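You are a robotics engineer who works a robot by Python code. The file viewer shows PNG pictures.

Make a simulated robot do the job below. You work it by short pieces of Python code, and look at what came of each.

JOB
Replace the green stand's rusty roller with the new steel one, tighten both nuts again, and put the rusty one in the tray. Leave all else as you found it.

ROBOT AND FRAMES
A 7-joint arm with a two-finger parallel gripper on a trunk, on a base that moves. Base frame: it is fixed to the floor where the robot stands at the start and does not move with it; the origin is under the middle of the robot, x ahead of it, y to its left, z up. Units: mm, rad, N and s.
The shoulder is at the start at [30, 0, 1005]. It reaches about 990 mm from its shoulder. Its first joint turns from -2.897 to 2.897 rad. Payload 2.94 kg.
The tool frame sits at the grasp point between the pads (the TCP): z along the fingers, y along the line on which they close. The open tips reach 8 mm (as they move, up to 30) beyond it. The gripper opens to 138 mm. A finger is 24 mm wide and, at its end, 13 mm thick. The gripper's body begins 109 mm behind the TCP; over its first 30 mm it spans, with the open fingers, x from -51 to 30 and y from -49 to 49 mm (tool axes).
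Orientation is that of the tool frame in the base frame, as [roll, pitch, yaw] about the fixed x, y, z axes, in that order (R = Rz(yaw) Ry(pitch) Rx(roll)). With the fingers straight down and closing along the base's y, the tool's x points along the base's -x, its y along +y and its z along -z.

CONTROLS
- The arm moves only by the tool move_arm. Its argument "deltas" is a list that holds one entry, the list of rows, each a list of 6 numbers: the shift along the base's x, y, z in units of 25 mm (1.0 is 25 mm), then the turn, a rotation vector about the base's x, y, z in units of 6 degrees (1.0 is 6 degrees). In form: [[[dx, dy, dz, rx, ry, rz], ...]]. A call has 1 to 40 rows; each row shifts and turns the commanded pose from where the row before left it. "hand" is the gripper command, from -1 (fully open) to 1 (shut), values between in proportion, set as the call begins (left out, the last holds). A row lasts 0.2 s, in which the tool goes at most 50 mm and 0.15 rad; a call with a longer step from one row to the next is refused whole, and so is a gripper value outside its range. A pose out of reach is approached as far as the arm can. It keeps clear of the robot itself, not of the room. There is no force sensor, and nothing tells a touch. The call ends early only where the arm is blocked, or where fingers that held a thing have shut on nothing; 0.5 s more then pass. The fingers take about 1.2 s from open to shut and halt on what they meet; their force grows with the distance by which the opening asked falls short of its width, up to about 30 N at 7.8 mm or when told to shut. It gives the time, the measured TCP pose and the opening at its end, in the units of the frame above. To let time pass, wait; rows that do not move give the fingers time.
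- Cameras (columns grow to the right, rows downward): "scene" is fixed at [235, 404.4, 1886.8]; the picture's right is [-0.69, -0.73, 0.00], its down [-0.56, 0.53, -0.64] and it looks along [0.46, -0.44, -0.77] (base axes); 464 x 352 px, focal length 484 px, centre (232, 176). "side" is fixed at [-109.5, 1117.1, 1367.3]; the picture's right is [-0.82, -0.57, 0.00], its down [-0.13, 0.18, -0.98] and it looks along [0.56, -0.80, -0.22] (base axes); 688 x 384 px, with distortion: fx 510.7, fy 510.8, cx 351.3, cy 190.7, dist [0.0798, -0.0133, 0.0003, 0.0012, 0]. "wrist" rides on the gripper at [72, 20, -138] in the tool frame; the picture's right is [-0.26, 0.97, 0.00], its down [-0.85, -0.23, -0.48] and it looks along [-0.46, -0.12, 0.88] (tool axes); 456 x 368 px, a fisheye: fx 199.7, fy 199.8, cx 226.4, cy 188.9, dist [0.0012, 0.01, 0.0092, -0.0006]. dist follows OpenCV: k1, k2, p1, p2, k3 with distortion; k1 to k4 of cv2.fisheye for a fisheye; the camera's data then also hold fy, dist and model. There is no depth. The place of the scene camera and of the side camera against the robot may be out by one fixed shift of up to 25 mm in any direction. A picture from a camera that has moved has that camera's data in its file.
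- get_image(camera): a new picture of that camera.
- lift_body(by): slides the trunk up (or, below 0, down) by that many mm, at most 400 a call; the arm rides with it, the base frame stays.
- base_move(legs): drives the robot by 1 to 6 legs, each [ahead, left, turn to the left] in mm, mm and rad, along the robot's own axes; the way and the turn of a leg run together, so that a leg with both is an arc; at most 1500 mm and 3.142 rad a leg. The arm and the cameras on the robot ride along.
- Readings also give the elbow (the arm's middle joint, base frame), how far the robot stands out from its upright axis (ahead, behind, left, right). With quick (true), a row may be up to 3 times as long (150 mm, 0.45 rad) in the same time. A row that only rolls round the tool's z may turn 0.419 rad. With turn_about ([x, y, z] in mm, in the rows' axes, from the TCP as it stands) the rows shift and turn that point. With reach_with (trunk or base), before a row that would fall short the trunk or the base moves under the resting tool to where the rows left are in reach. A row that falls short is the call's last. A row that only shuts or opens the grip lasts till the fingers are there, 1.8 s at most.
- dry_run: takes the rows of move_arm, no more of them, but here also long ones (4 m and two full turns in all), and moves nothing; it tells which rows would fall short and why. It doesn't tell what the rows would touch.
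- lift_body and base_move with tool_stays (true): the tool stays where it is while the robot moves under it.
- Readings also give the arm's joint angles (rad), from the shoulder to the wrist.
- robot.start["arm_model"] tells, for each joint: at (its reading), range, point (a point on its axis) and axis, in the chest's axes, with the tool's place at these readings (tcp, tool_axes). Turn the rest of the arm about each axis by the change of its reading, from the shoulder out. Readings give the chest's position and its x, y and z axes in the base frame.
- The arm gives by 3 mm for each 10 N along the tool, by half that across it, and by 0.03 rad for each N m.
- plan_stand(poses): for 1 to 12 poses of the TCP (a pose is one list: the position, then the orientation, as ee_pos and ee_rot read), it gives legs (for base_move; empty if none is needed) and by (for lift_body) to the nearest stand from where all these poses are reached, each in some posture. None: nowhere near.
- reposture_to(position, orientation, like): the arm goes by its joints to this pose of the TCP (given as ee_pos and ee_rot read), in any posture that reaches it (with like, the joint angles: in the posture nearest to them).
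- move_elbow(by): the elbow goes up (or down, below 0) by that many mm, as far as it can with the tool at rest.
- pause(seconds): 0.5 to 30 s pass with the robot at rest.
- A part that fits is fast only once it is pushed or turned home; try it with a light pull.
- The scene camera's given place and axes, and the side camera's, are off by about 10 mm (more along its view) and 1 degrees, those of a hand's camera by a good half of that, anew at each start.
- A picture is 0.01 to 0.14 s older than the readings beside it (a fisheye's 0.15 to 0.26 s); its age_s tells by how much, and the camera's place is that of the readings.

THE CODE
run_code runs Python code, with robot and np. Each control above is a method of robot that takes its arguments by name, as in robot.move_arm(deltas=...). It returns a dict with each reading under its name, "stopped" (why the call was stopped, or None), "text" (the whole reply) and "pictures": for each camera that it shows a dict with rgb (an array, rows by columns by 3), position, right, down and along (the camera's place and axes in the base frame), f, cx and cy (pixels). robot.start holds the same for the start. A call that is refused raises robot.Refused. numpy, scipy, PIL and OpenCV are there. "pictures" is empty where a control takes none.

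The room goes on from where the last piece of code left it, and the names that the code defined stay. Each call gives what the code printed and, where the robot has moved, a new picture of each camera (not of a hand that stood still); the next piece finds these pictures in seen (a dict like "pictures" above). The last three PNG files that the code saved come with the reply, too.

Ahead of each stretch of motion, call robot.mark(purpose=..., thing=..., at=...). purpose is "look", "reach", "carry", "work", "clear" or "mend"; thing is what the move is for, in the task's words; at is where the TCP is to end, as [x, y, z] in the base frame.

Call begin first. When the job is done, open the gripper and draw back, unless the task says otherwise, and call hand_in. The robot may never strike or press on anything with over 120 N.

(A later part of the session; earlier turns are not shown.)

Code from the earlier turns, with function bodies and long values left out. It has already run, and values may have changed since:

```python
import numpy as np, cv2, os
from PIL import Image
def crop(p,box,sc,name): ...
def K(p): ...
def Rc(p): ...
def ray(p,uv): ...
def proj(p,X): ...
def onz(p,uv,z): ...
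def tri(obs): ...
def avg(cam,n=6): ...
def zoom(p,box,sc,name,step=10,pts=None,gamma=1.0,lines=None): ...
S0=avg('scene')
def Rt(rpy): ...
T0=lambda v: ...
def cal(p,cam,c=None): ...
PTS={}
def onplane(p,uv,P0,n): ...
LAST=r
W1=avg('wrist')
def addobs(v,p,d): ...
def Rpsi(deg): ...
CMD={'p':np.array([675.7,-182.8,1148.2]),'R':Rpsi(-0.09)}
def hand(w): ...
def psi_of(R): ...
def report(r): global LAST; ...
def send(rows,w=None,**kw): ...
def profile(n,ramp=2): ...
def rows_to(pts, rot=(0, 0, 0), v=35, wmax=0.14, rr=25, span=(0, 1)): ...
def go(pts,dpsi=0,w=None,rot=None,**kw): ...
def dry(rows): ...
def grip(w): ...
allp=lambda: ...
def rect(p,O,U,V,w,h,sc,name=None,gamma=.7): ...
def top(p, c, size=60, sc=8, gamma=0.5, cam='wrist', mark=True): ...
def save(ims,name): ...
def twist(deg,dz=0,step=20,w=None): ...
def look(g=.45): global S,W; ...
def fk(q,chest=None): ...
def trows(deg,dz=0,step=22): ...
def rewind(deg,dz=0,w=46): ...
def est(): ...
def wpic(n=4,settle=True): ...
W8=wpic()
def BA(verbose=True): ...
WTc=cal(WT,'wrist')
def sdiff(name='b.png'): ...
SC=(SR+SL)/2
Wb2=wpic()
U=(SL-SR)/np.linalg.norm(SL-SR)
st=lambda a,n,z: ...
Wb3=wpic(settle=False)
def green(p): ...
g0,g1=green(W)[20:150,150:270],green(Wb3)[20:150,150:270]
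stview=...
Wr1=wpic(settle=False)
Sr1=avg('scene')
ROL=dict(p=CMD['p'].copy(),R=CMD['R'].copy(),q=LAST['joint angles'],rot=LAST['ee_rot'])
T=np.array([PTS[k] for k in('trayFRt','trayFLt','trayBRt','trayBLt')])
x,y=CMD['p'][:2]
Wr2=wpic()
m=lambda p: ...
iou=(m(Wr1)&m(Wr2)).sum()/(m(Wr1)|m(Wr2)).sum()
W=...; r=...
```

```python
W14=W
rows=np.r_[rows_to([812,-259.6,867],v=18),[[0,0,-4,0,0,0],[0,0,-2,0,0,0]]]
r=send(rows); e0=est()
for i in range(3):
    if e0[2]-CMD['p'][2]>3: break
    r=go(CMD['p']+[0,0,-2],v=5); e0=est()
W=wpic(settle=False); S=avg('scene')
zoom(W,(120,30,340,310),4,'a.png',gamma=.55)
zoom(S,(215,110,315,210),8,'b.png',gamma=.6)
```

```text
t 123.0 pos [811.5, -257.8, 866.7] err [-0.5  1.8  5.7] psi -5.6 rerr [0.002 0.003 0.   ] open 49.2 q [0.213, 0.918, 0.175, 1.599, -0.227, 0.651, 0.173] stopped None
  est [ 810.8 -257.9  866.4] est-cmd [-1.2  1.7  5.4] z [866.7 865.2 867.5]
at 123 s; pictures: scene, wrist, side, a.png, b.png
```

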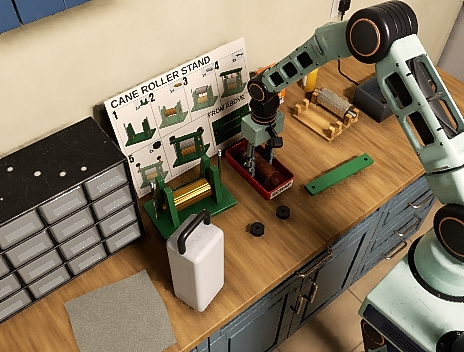

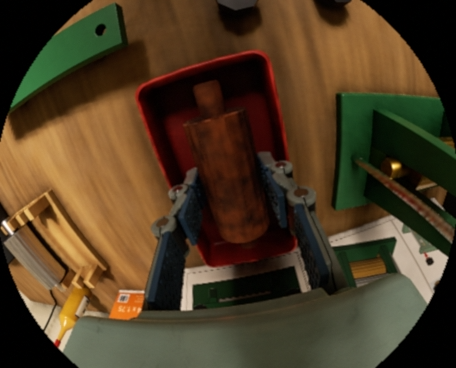

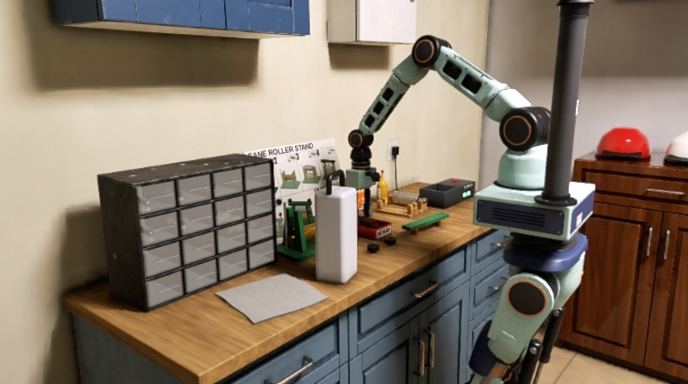

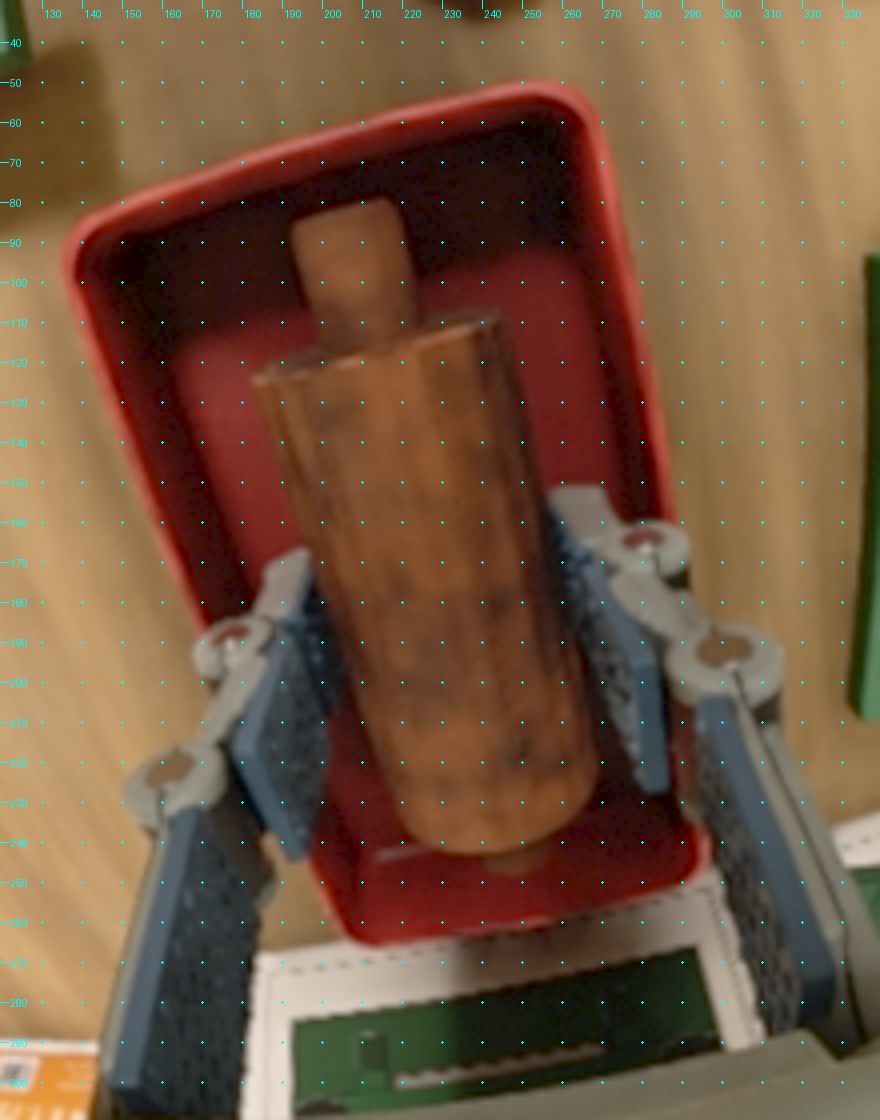

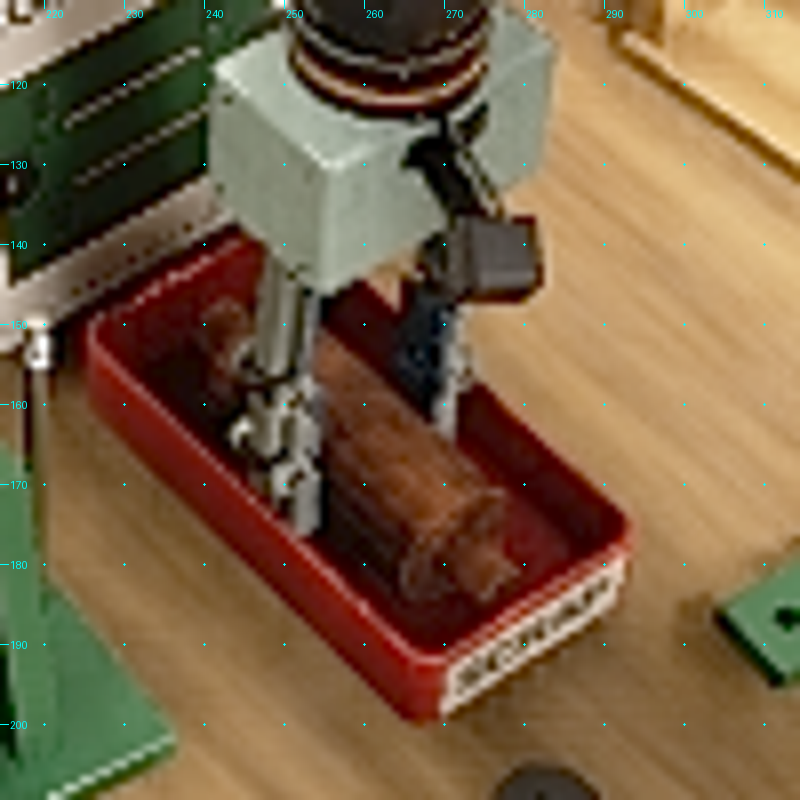

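```python
def cyl_lines(c,u,Rb=25,Lb=53,Rj=9,Lj=78):
    c=np.array(c,float);u=np.array(u,float);u/=np.linalg.norm(u);a=np.cross(u,[0,0,1]);a/=np.linalg.norm(a);b=np.cross(u,a)
    t=np.linspace(0,2*np.pi,41)[:,None]; ring=np.cos(t)*a+np.sin(t)*b
    return [c+u*l+ring*r_ for l,r_ in((Lb,Rb),(-Lb,Rb),(Lj,Rj),(-Lj,Rj))]
zoom(WTc|{'rgb':Wr2['rgb']},(170,65,280,260),6,'a.png',gamma=.55,lines=cyl_lines([0,0,17],[1,0,0]))
Ln=cyl_lines([823,-604,864],[1,0,0])
zoom(cal(W14,'wrist'),(0,165,130,300),8,'b.png',gamma=.6,lines=Ln)
zoom(cal(S0,'scene'),(285,70,375,140),11,'c.png',gamma=.8,lines=Ln)
print(PTS['devFLb'],onz(cal(S0,'scene'),(353,102),821),onz(cal(S0,'scene'),(356,85.5),890),onz(cal(S0,'scene'),(384,108.5),890))
```

```text
[ 698.22769991 -680.61085984  820.69546058] [ 809.08099401 -692.65330459  821.        ] [ 812.42321943 -688.61425642  890.        ] [ 691.597881   -667.20175826  890.        ]
at 123 s; pictures: a.png, b.png, c.png
```

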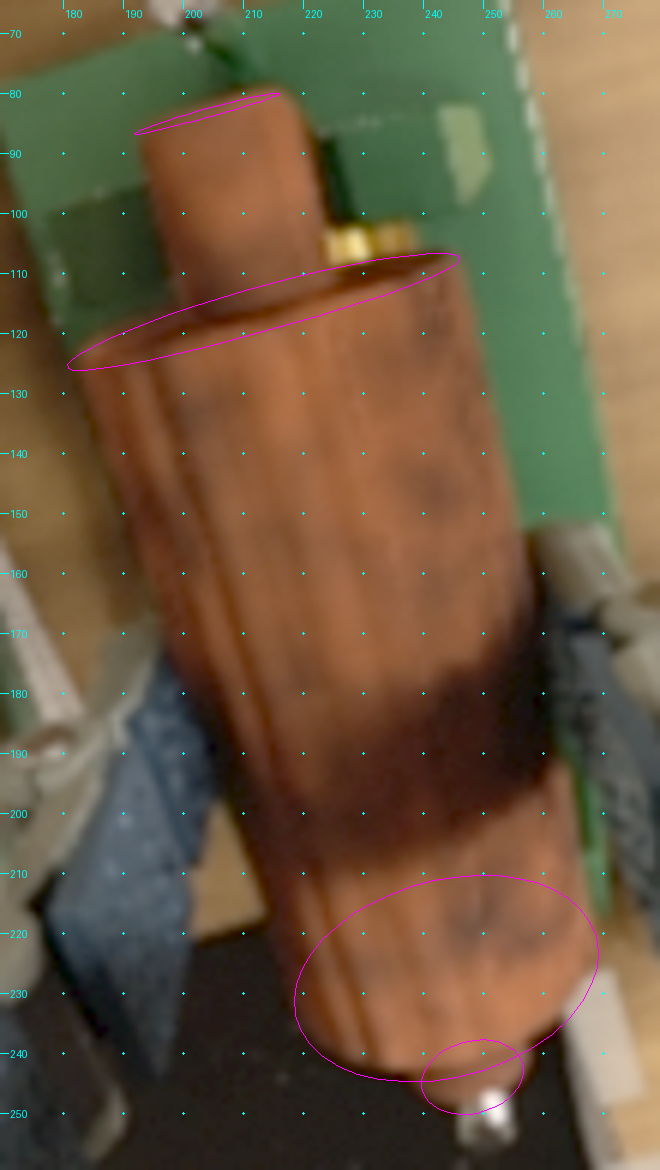

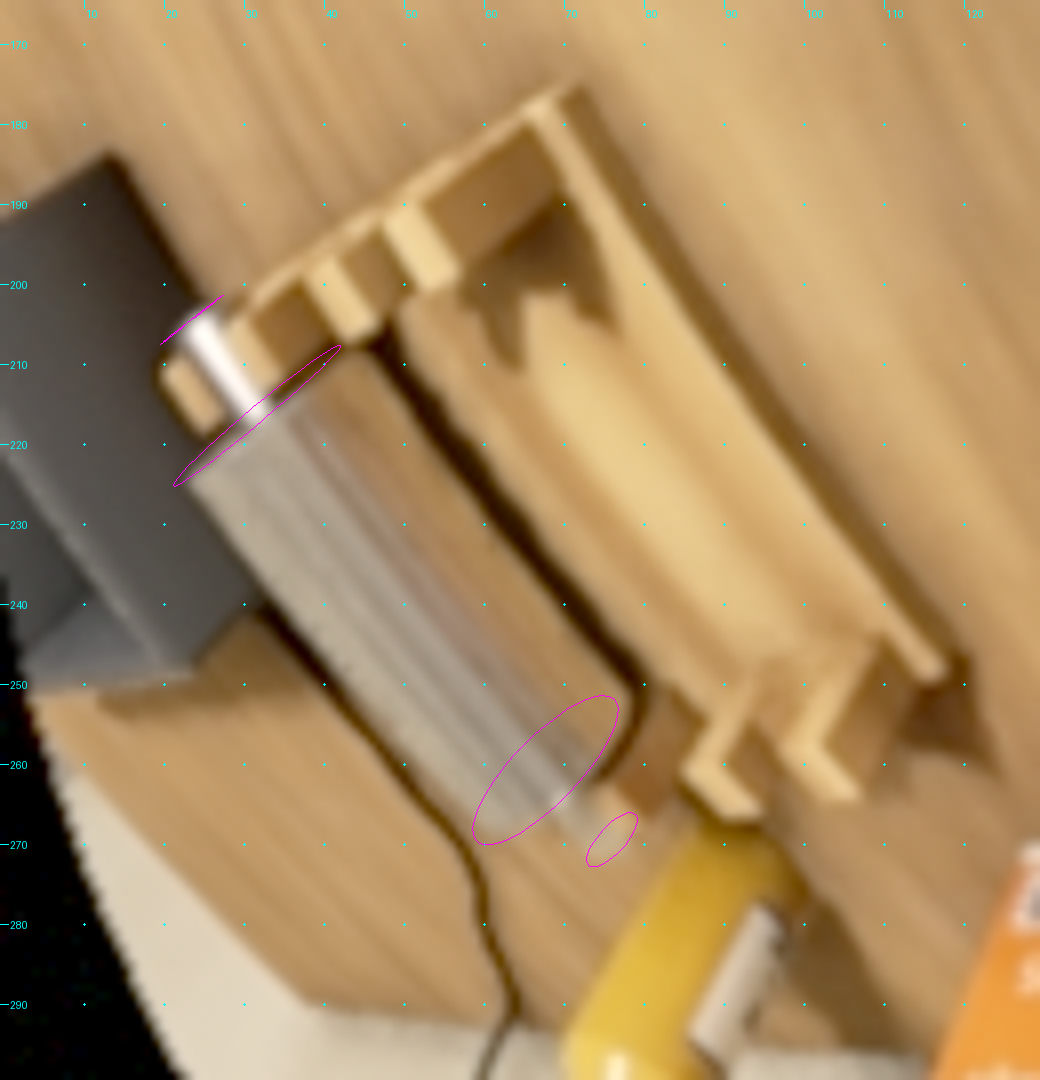

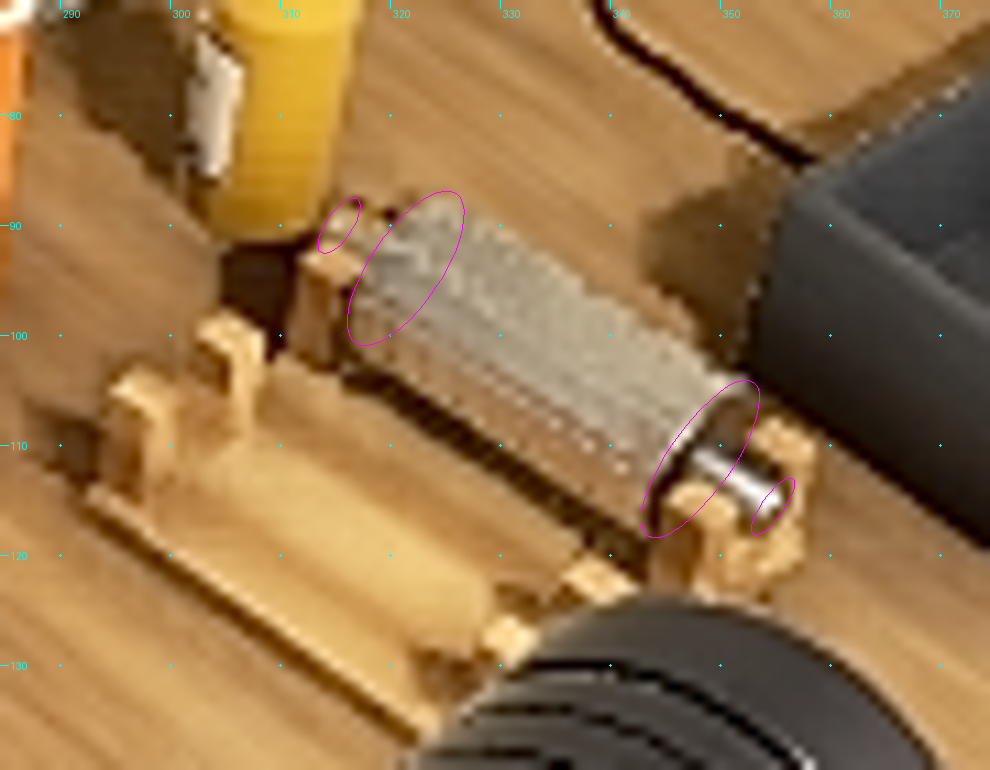

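```python
robot.mark(purpose='clear',thing='rusty roller',at=[812,-259.6,915])
r=send(np.r_[[[0,0,2,0,0,0],[0,0,2,0,0,0],[0]*6,[0]*6],rows_to(CMD['p']+[0,0,48],v=20)],w=56)
robot.mark(purpose='reach',thing='new steel roller',at=[821,-606,876])
rows=rows_to([[812,-275,965],[821,-606,965],[821,-606,930]],(0,0,0-psi_of(CMD['R'])),v=40,rr=30); dry(rows)
r=send(rows,w=68)
Wn0=wpic(); est()
Ln=cyl_lines([821,-606,859],[1,0,0],Rb=24.7,Lb=52.3,Rj=9.5)
zoom(cal(Wn0,'wrist'),(140,50,320,250),6,'a.png',gamma=.7,lines=Ln)
Image.fromarray(stview(Wn0,859,c=[821,-606],u=[1,0],H=130,gamma=.7)).save('c.png')
```

```text
t 125.6 pos [810.4, -260.2, 915.5] err [-1.6 -0.6  2.5] psi -5.6 rerr [0.002 0.002 0.   ] open 55.5 q [0.227, 0.819, 0.19, 1.618, -0.208, 0.726, 0.157] stopped None
every row is in reach
t 128.8 pos [817.9, -604.8, 931.6] err [-3.1  1.2  1.6] psi 0.1 rerr [-0.     0.004  0.002] open 67.8 q [0.716, 1.157, 0.222, 0.866, -0.227, 1.14, -0.532] stopped None
t 129.3 pos [818.0, -604.9, 931.8] err [-3.   1.1  1.8] psi 0.1 rerr [-0.002  0.002  0.002] open 67.8 q [0.716, 1.155, 0.222, 0.867, -0.227, 1.14, -0.532] stopped None
  est [ 818.6 -604.6  931.8] est-cmd [-2.4  1.4  1.8] z [931.8 931.5 932.2]
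at 129 s; pictures: scene, wrist, side, a.png, c.png
```

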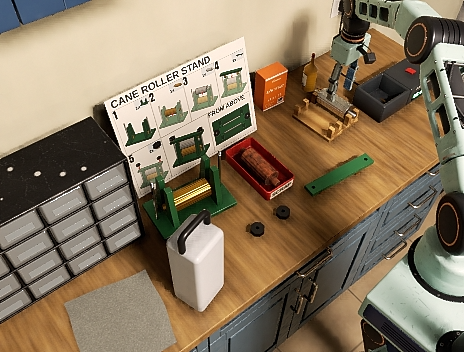

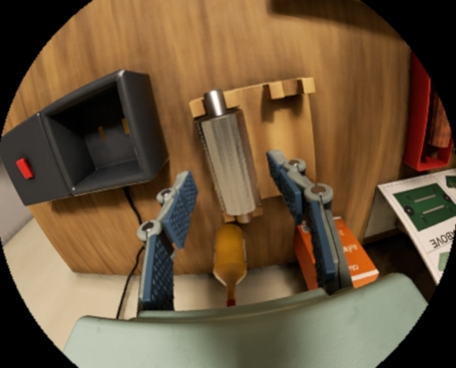

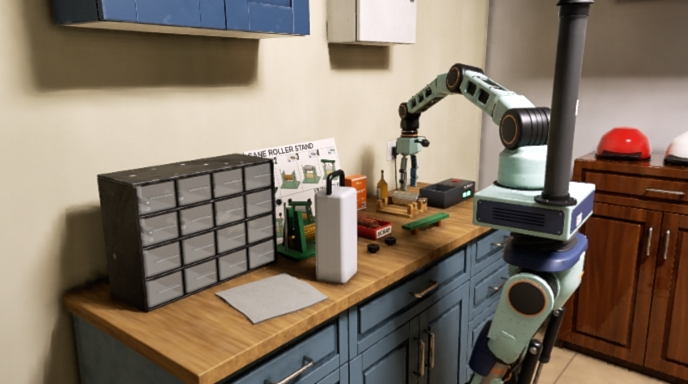

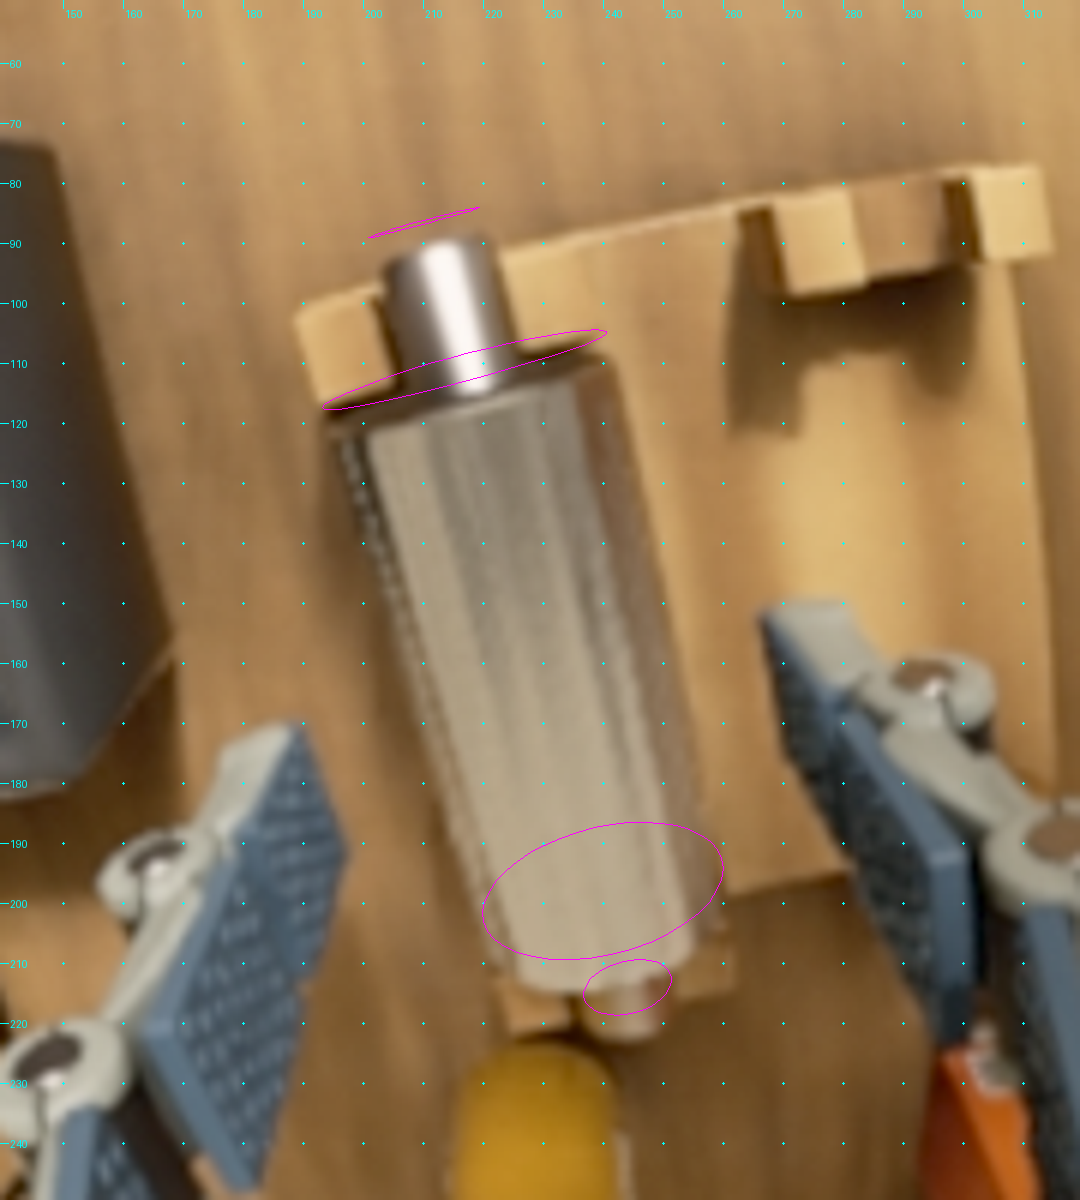

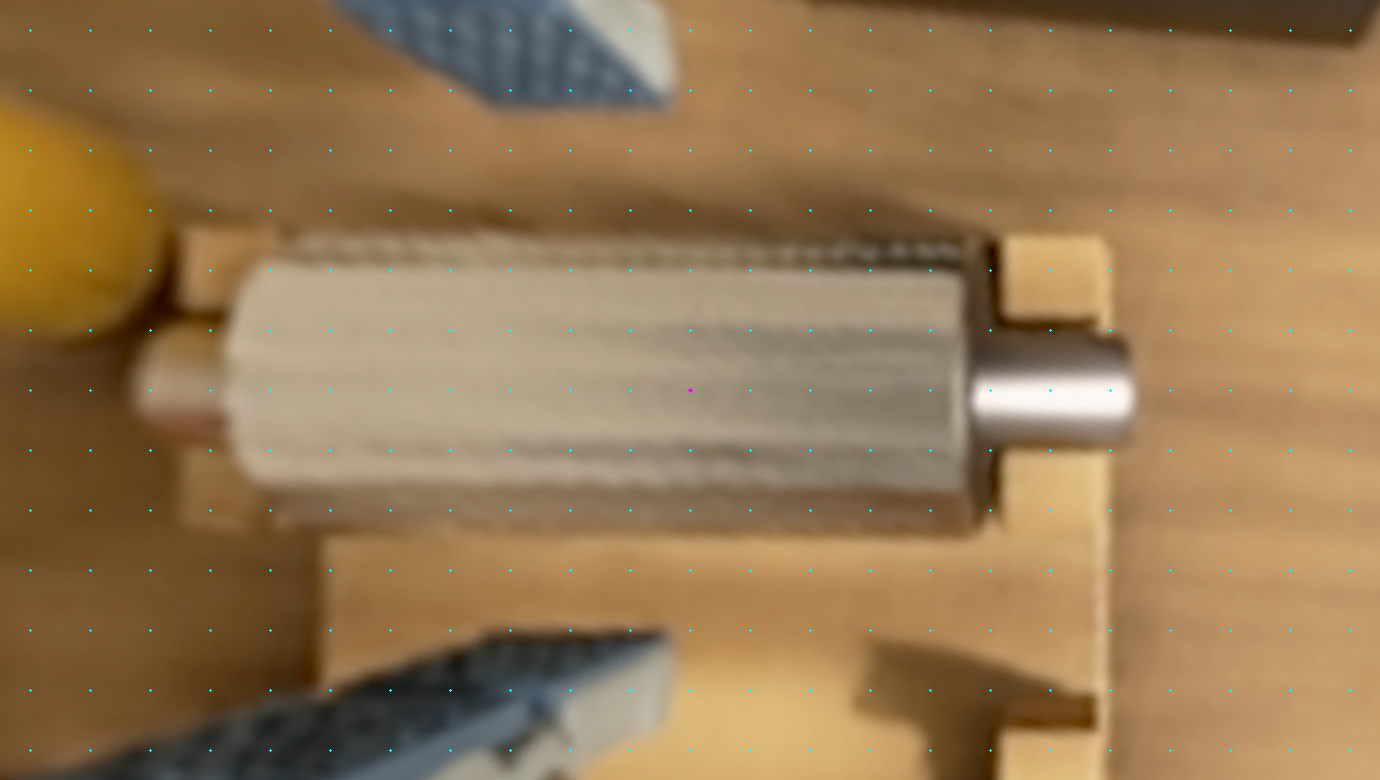

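```python
a=onz(WTc,(205.5,82.3),17); b=onz(WTc,(247.3,248.7),17-9.5); print('rusty',a,b,(a+b)/2,a[0]-b[0])
for z in (68,70,72,74):
    a=onz(WTc,(212.2,91.2),z); b=onz(WTc,(244,222.7),z-9.5); e=[onz(WTc,uv,z) for uv in [(193.3,121),(242,110.5),(220,207),(259.5,197)]]
    print(z,a.round(1),b.round(1),((a+b)/2).round(1),round(a[0]-b[0],1),np.round(e,1).tolist())
```

```text
rusty [78.47169568  1.20957781 17.        ] [-75.08609059  -1.29998527   7.5       ] [ 1.69280255 -0.04520373 12.25      ] 153.5577862632213
68 [71.1  1.  68. ] [-81.9  -2.   58.5] [-5.4 -0.5 63.2] 153.0 [[47.3, -25.3, 68.0], [45.1, 24.4, 68.0], [-58.3, -26.0, 68.0], [-56.7, 22.8, 68.0]]
70 [71.1  0.9 70. ] [-83.5  -2.2  60.5] [-6.2 -0.6 65.2] 154.6 [[47.1, -25.7, 70.0], [44.8, 24.5, 70.0], [-59.6, -26.4, 70.0], [-57.9, 22.9, 70.0]]
72 [71.2  0.8 72. ] [-85.1  -2.3  62.5] [-7.  -0.8 67.2] 156.2 [[46.8, -26.0, 72.0], [44.6, 24.6, 72.0], [-60.9, -26.7, 72.0], [-59.2, 23.0, 72.0]]
74 [71.2  0.6 74. ] [-86.7  -2.5  64.5] [-7.7 -0.9 69.2] 157.8 [[46.6, -26.4, 74.0], [44.4, 24.7, 74.0], [-62.2, -27.1, 74.0], [-60.4, 23.1, 74.0]]
at 129 s; pictures: none, as the robot has not moved
```

```python
r=go([[827.3,-606.2,912],[827.3,-606.2,878.7]],dpsi=0,v=18); est()
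r=grip(0); est()
Wn1=wpic(settle=False)
def pair(A,B,box,sc,name,g=.55,lines=None):
    zoom(WTc|{'rgb':A['rgb']},box,sc,'t1.png',gamma=g,lines=lines);zoom(WTc|{'rgb':B['rgb']},box,sc,'t2.png',gamma=g,lines=lines)
    im=np.hstack([np.array(Image.open('t1.png')),np.array(Image.open('t2.png'))]); os.remove('t1.png');os.remove('t2.png'); Image.fromarray(im).save(name)
LR=cyl_lines([1.7,0,17],[1,.016,0],Rb=24.7,Lb=52,Rj=9.5,Lj=76.8)
pair(Wr2,Wn1,(165,65,285,260),6,'a.png',lines=LR)
```

```text
t 130.4 pos [828.5, -605.4, 880.5] err [1.2 0.8 1.8] psi 0.1 rerr [-0.002  0.004  0.002] open 67.8 q [0.696, 1.272, 0.211, 0.782, -0.229, 1.105, -0.532] stopped None
  est [ 827.8 -604.6  879.6] est-cmd [0.5 1.6 0.9] z [880.5 879.3 878.9]
t 131.6 pos [828.4, -605.5, 880.7] err [1.1 0.7 2. ] psi 0.1 rerr [-0.002  0.002  0.002] open 49.5 q [0.696, 1.271, 0.211, 0.785, -0.229, 1.103, -0.532] stopped None
  est [ 827.8 -604.5  879.7] est-cmd [0.5 1.7 1. ] z [880.7 879.1 879.3]
at 132 s; pictures: scene, wrist, side, a.png
```

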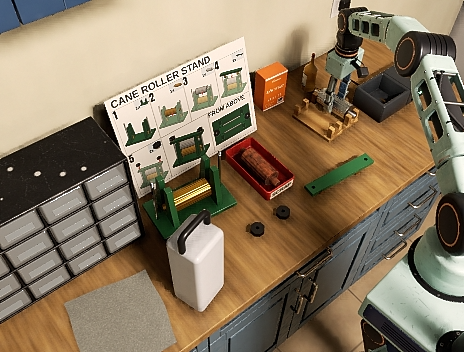

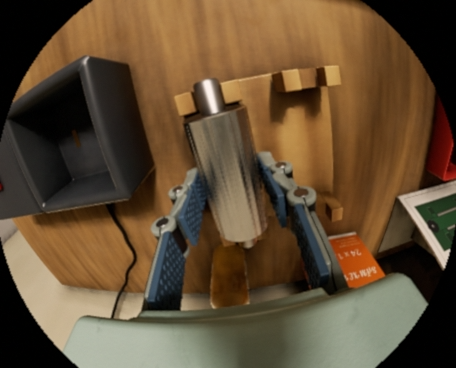

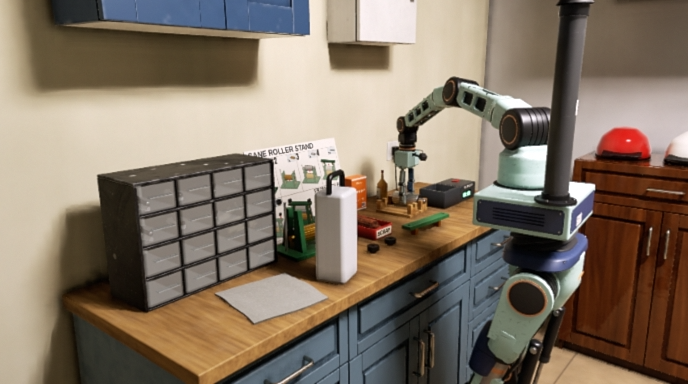

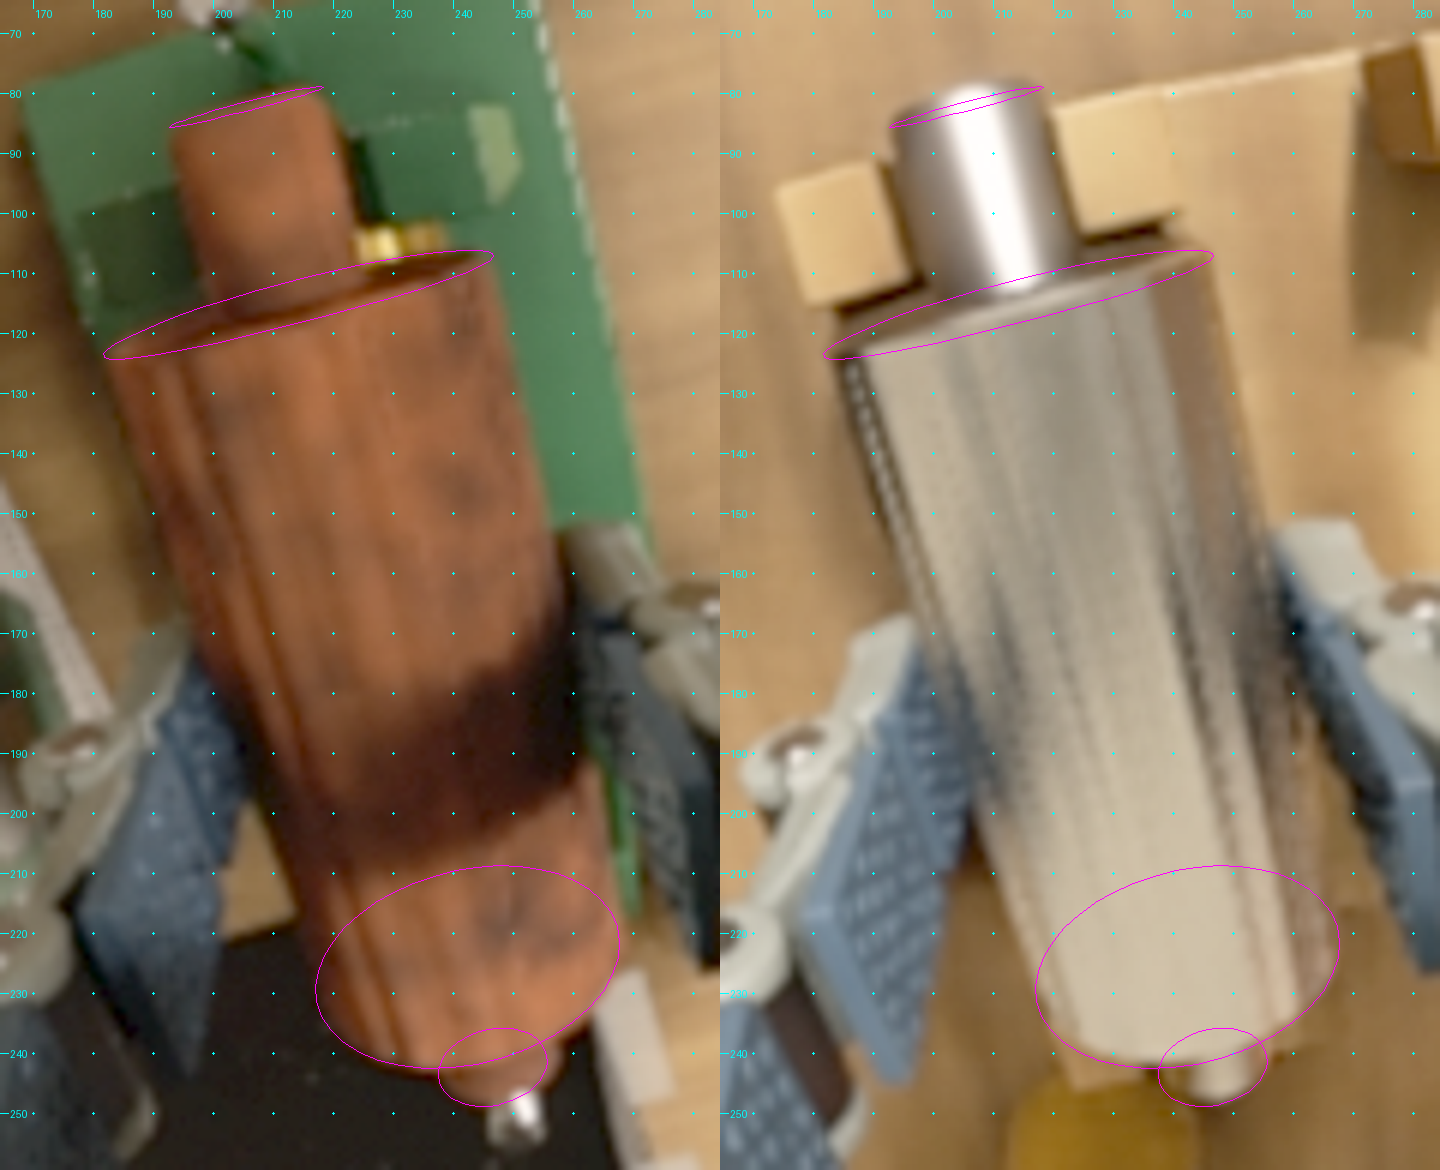

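```python
robot.mark(purpose='carry',thing='new steel roller',at=[854.5,-41,937.5])
x,y=CMD['p'][:2]; tx,ty=ROL['p'][:2]+U*1.0
rows=rows_to([[x,y,960],[822,-380,1048],[tx,ty,1048],[tx,ty,1004]],(0,0,psi_of(ROL['R'])-psi_of(CMD['R'])),v=32,rr=30,span=(.15,.88))
rows=np.r_[[rows[0]*.35,rows[0]*.65],rows[1:]]
dry(rows)
r=send(rows)
Wn2=wpic(); est()
pair(Wr2,Wn2,(160,45,280,265),6,'a.png',lines=LR)
```

```text
every row is in reach
t 137.7 pos [854.3, -40.3, 1005.0] err [-0.2  0.7  1. ] psi 79.1 rerr [ 0.002  0.003 -0.005] open 49.5 q [0.038, 0.888, 0.559, 1.288, -0.478, 1.096, -0.812] stopped None
t 138.2 pos [854.4, -40.3, 1004.9] err [-0.1  0.7  0.9] psi 79.1 rerr [ 0.002  0.003 -0.005] open 49.5 q [0.038, 0.888, 0.559, 1.288, -0.478, 1.098, -0.812] stopped None
  est [ 854.4  -40.2 1004.9] est-cmd [-0.1  0.8  0.9] z [1004.9 1005.8 1003.9]
at 138 s; pictures: scene, wrist, side, a.png
```

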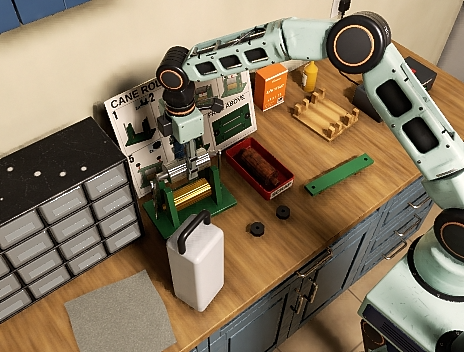

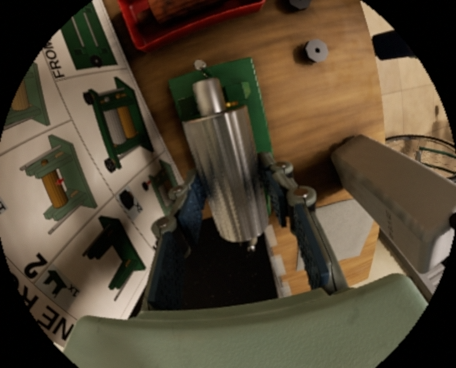

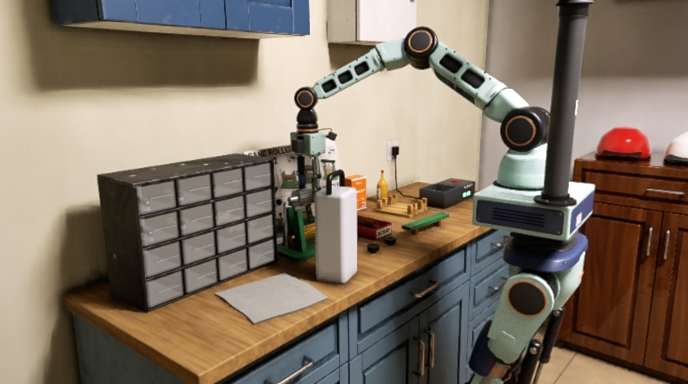

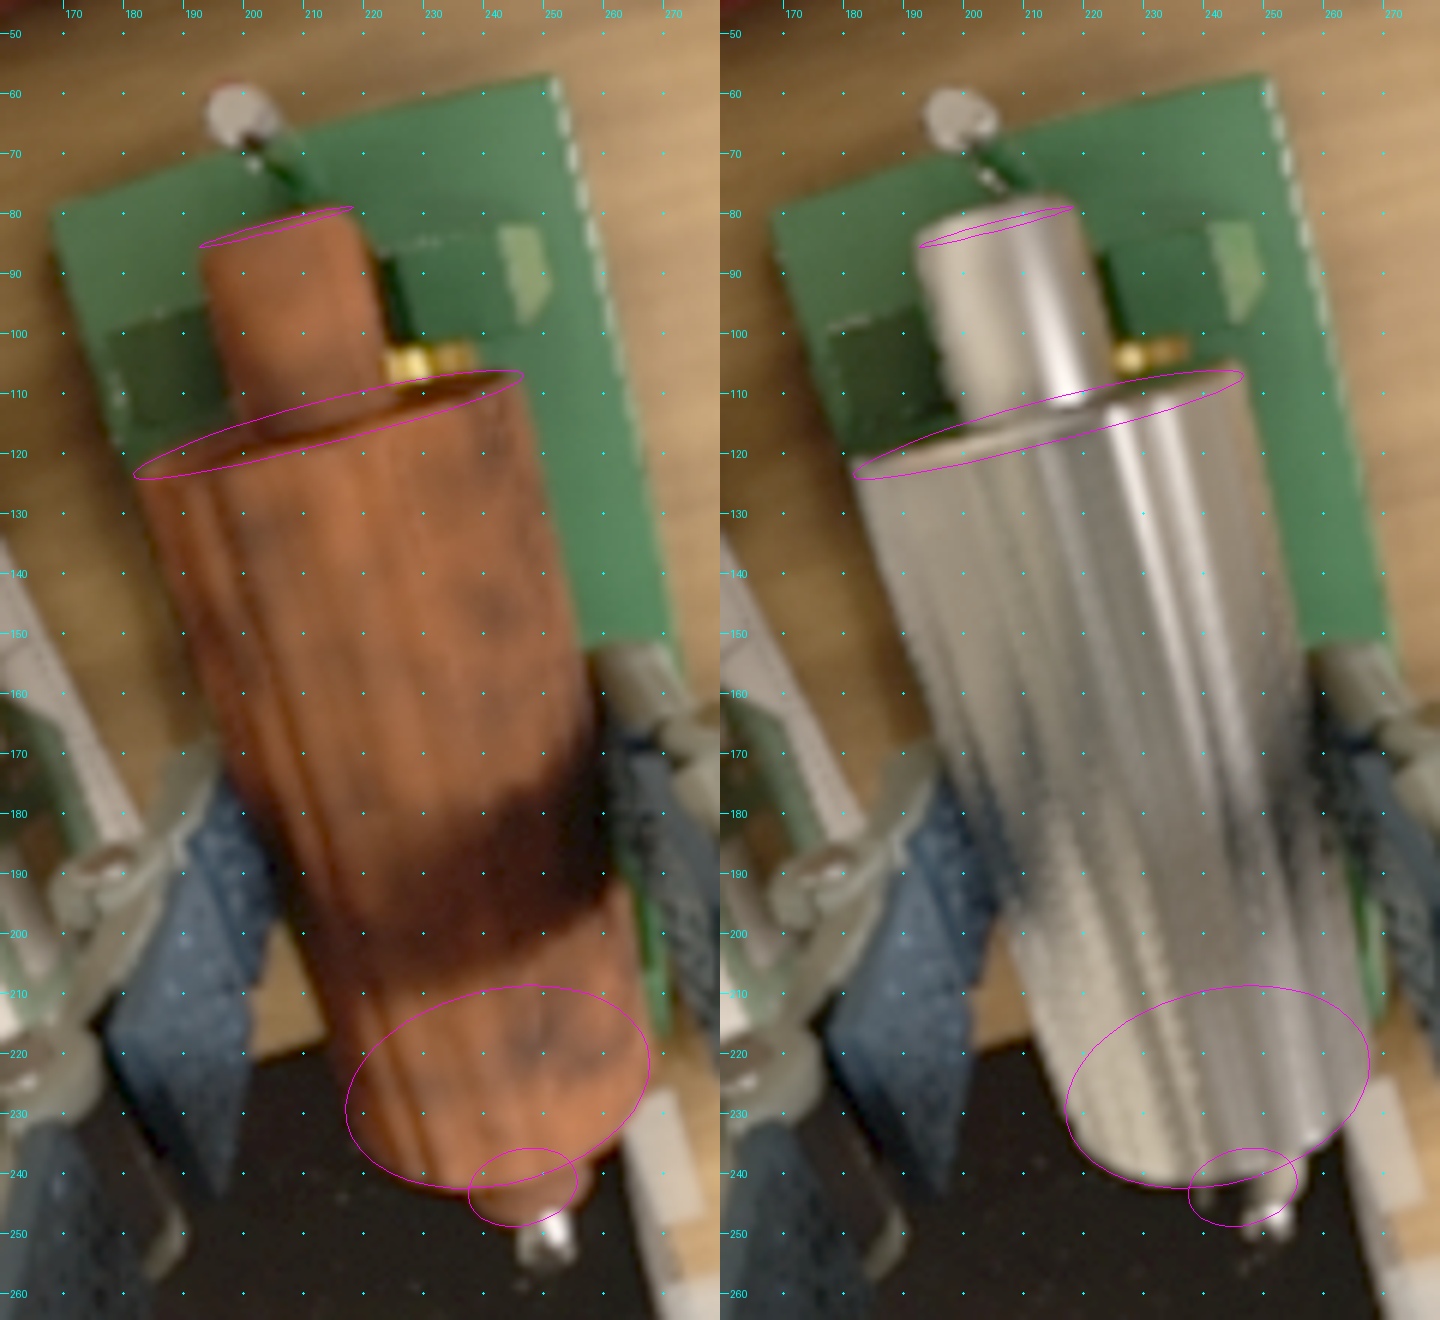

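```python
x,y=CMD['p'][:2]+U*.8
rows=np.r_[[[U[0]*.8,U[1]*.8,-2,0,0,np.radians(.5)]],[[0,0,-4,0,0,0]],[[0,0,-5,0,0,0]]]
r=send(rows); e=est()
if e[2]-CMD['p'][2]<3:
    r=go([x,y,955],v=10); e=est()
if e[2]-CMD['p'][2]<3 and not r['stopped']:
    r=go([x,y,935.5],v=8); e=est()
Wn3=wpic()
pair(Wr1,Wn3,(145,30,295,290),5,'a.png',lines=LR)
zoom(avg('scene'),(130,120,250,250),7,'b.png',gamma=.6)
```

```text
t 139.0 pos [854.0, -40.0, 992.6] err [-0.6  0.2 -0.4] psi 79.6 rerr [ 0.004  0.005 -0.005] open 49.5 q [0.035, 0.904, 0.555, 1.295, -0.483, 1.08, -0.817] stopped None
  est [853.7 -39.5 993.2] est-cmd [-0.9  0.6  0.2] z [992.6 994.  993.1]
t 140.5 pos [853.6, -39.8, 957.1] err [-1.   0.4  2.1] psi 79.8 rerr [-0.     0.004 -0.002] open 49.5 q [0.023, 0.955, 0.531, 1.311, -0.506, 1.012, -0.805] stopped None
  est [853.4 -38.9 956.6] est-cmd [-1.3  1.3  1.6] z [957.1 956.6 956.2]
t 141.6 pos [854.2, -39.4, 938.0] err [-0.4  0.8  2.5] psi 79.8 rerr [-0.     0.004 -0.002] open 49.5 q [0.016, 0.983, 0.517, 1.312, -0.515, 0.981, -0.799] stopped None
  est [853.9 -39.7 938.1] est-cmd [-0.7  0.5  2.6] z [938.  938.1 938.4]
t 142.1 pos [854.1, -39.4, 938.0] err [-0.5  0.8  2.5] psi 79.8 rerr [-0.     0.004 -0.002] open 49.5 q [0.016, 0.983, 0.517, 1.312, -0.515, 0.981, -0.799] stopped None
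at 142 s; pictures: scene, wrist, side, a.png, b.png
```

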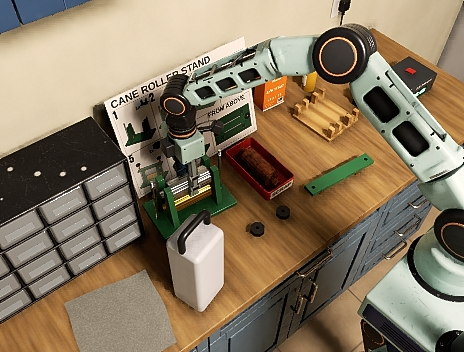

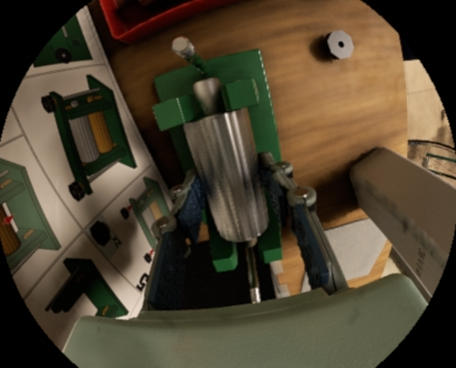

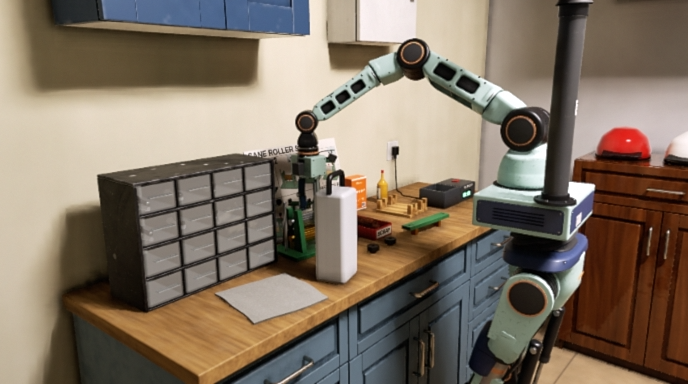

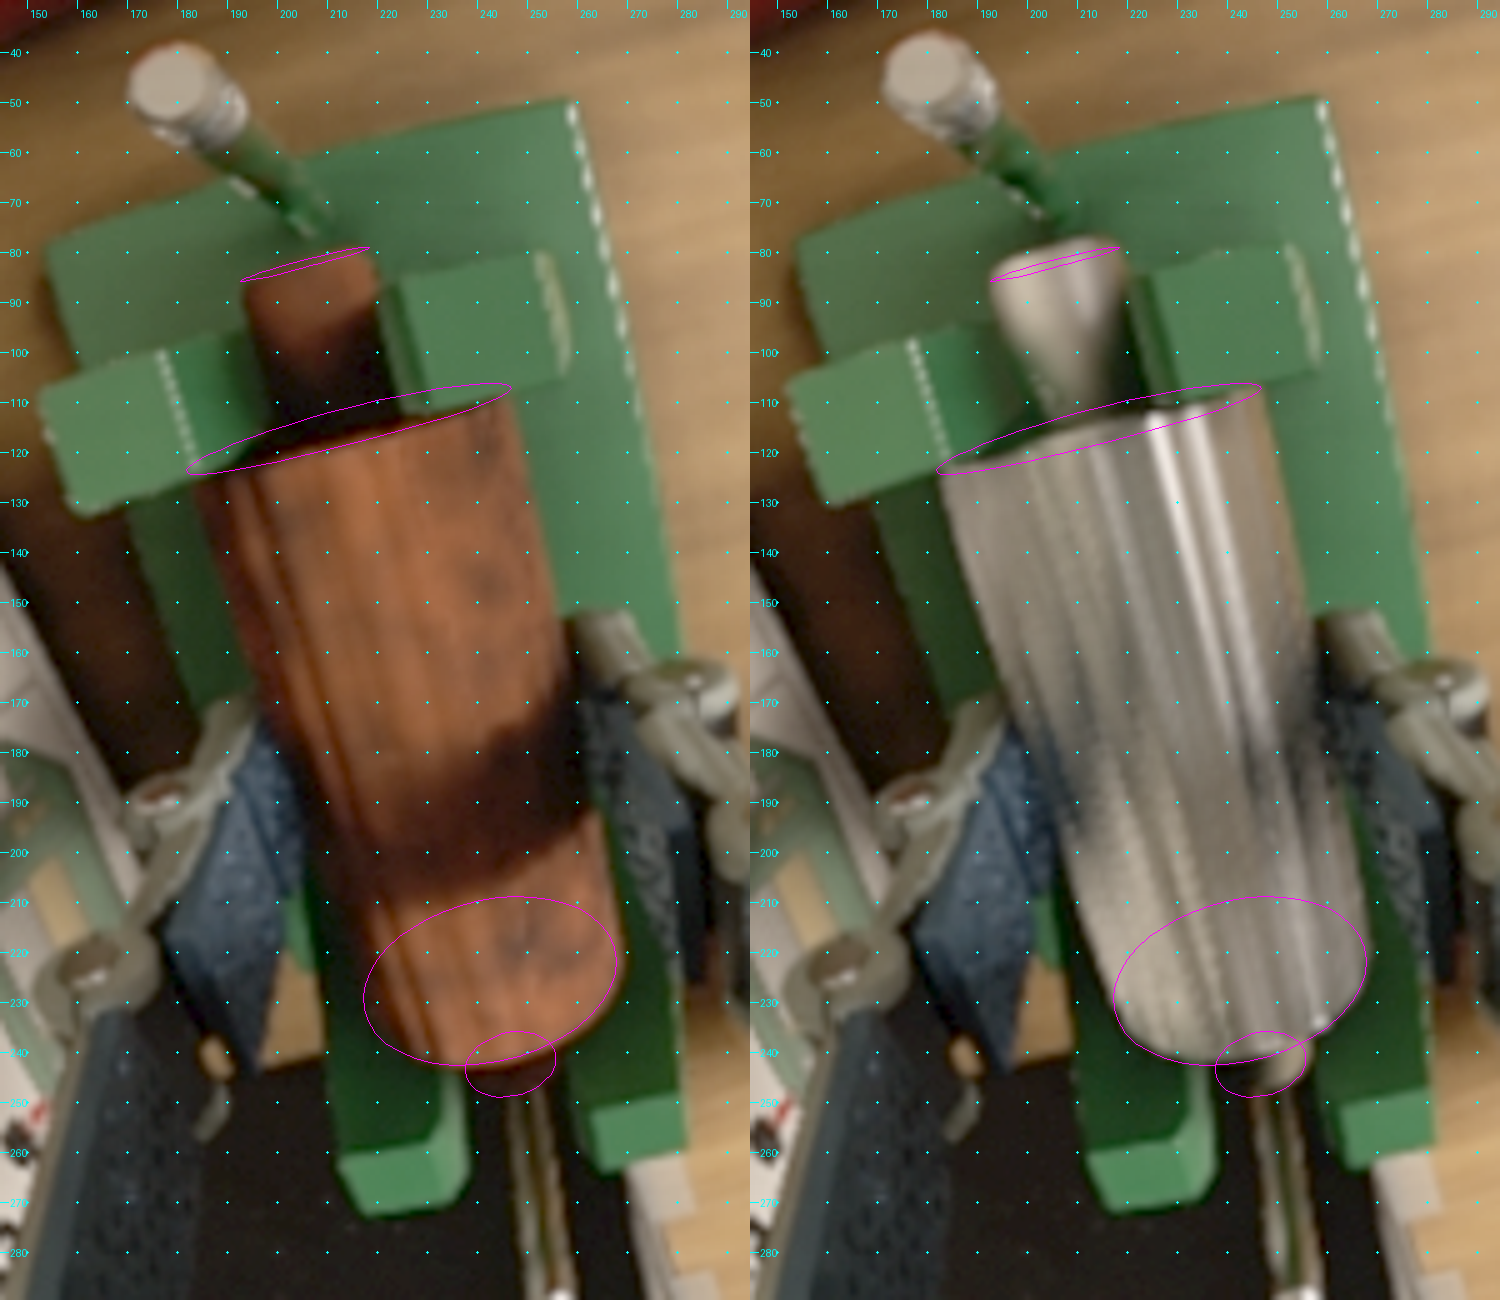

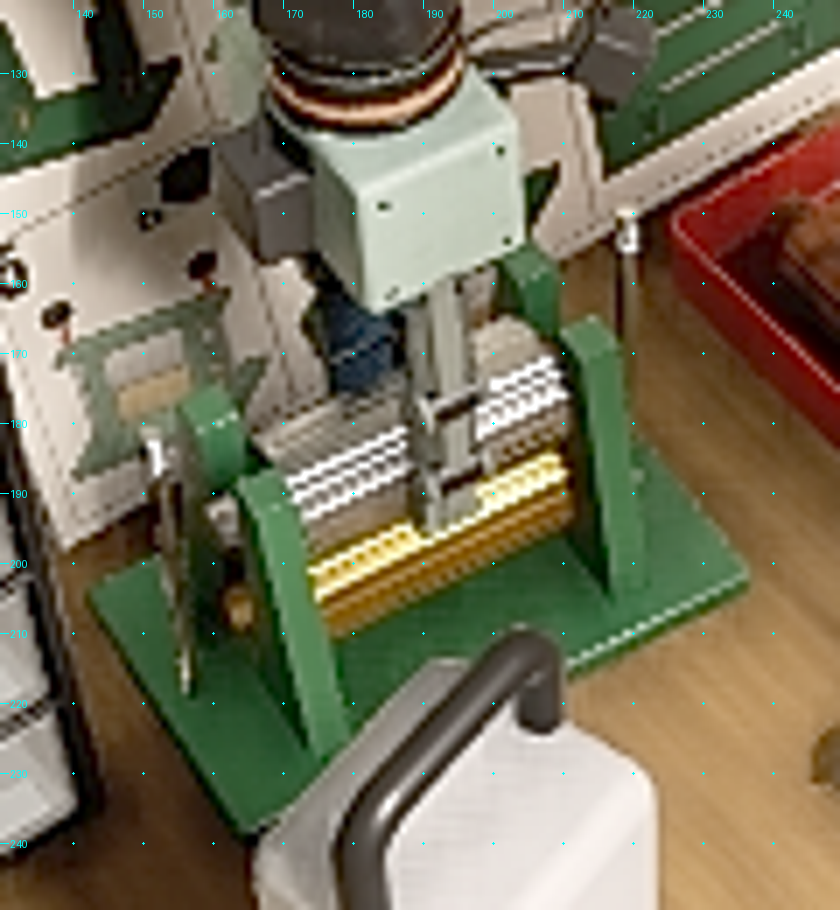

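```python
robot.mark(purpose='clear',thing='new steel roller',at=[854.6,-40.2,1030])
r=grip(60)
robot.mark(purpose='reach',thing='top bar of the green stand',at=[638,-399,873])
x,y=CMD['p'][:2]
rows=rows_to([[x,y,1045],[780,-170,1045],[638.2,-399.3,950],[638.2,-399.3,878]],(0,0,-.35),v=38,rr=30)
r=send(np.r_[rows,[[0,0,-5.7,0,0,0]]]); est()
W=wpic()
pair(Wb2,W,(150,25,290,280),5,'a.png')
zoom(avg('scene'),(130,120,250,250),7,'b.png',gamma=.6)
```

```text
t 143.2 pos [855.0, -40.9, 936.9] err [ 0.4 -0.7  1.4] psi 79.8 rerr [-0.     0.004 -0.002] open 59.7 q [0.016, 0.984, 0.515, 1.312, -0.515, 0.981, -0.799] stopped None
t 147.5 pos [636.8, -399.5, 872.8] err [-1.4 -0.2  0.5] psi 79.8 rerr [-0.     0.004  0.004] open 59.7 q [0.799, 0.73, 0.37, 2.093, -0.62, 0.431, -1.335] stopped None
  est [ 636.2 -399.7  872.6] est-cmd [-2.  -0.4  0.3] z [872.8 873.1 872. ]
t 148.0 pos [636.6, -399.2, 872.5] err [-1.6  0.1  0.2] psi 79.8 rerr [-0.     0.004  0.004] open 59.7 q [0.798, 0.73, 0.37, 2.093, -0.621, 0.429, -1.333] stopped None
at 148 s; pictures: scene, wrist, side, a.png, b.png
```

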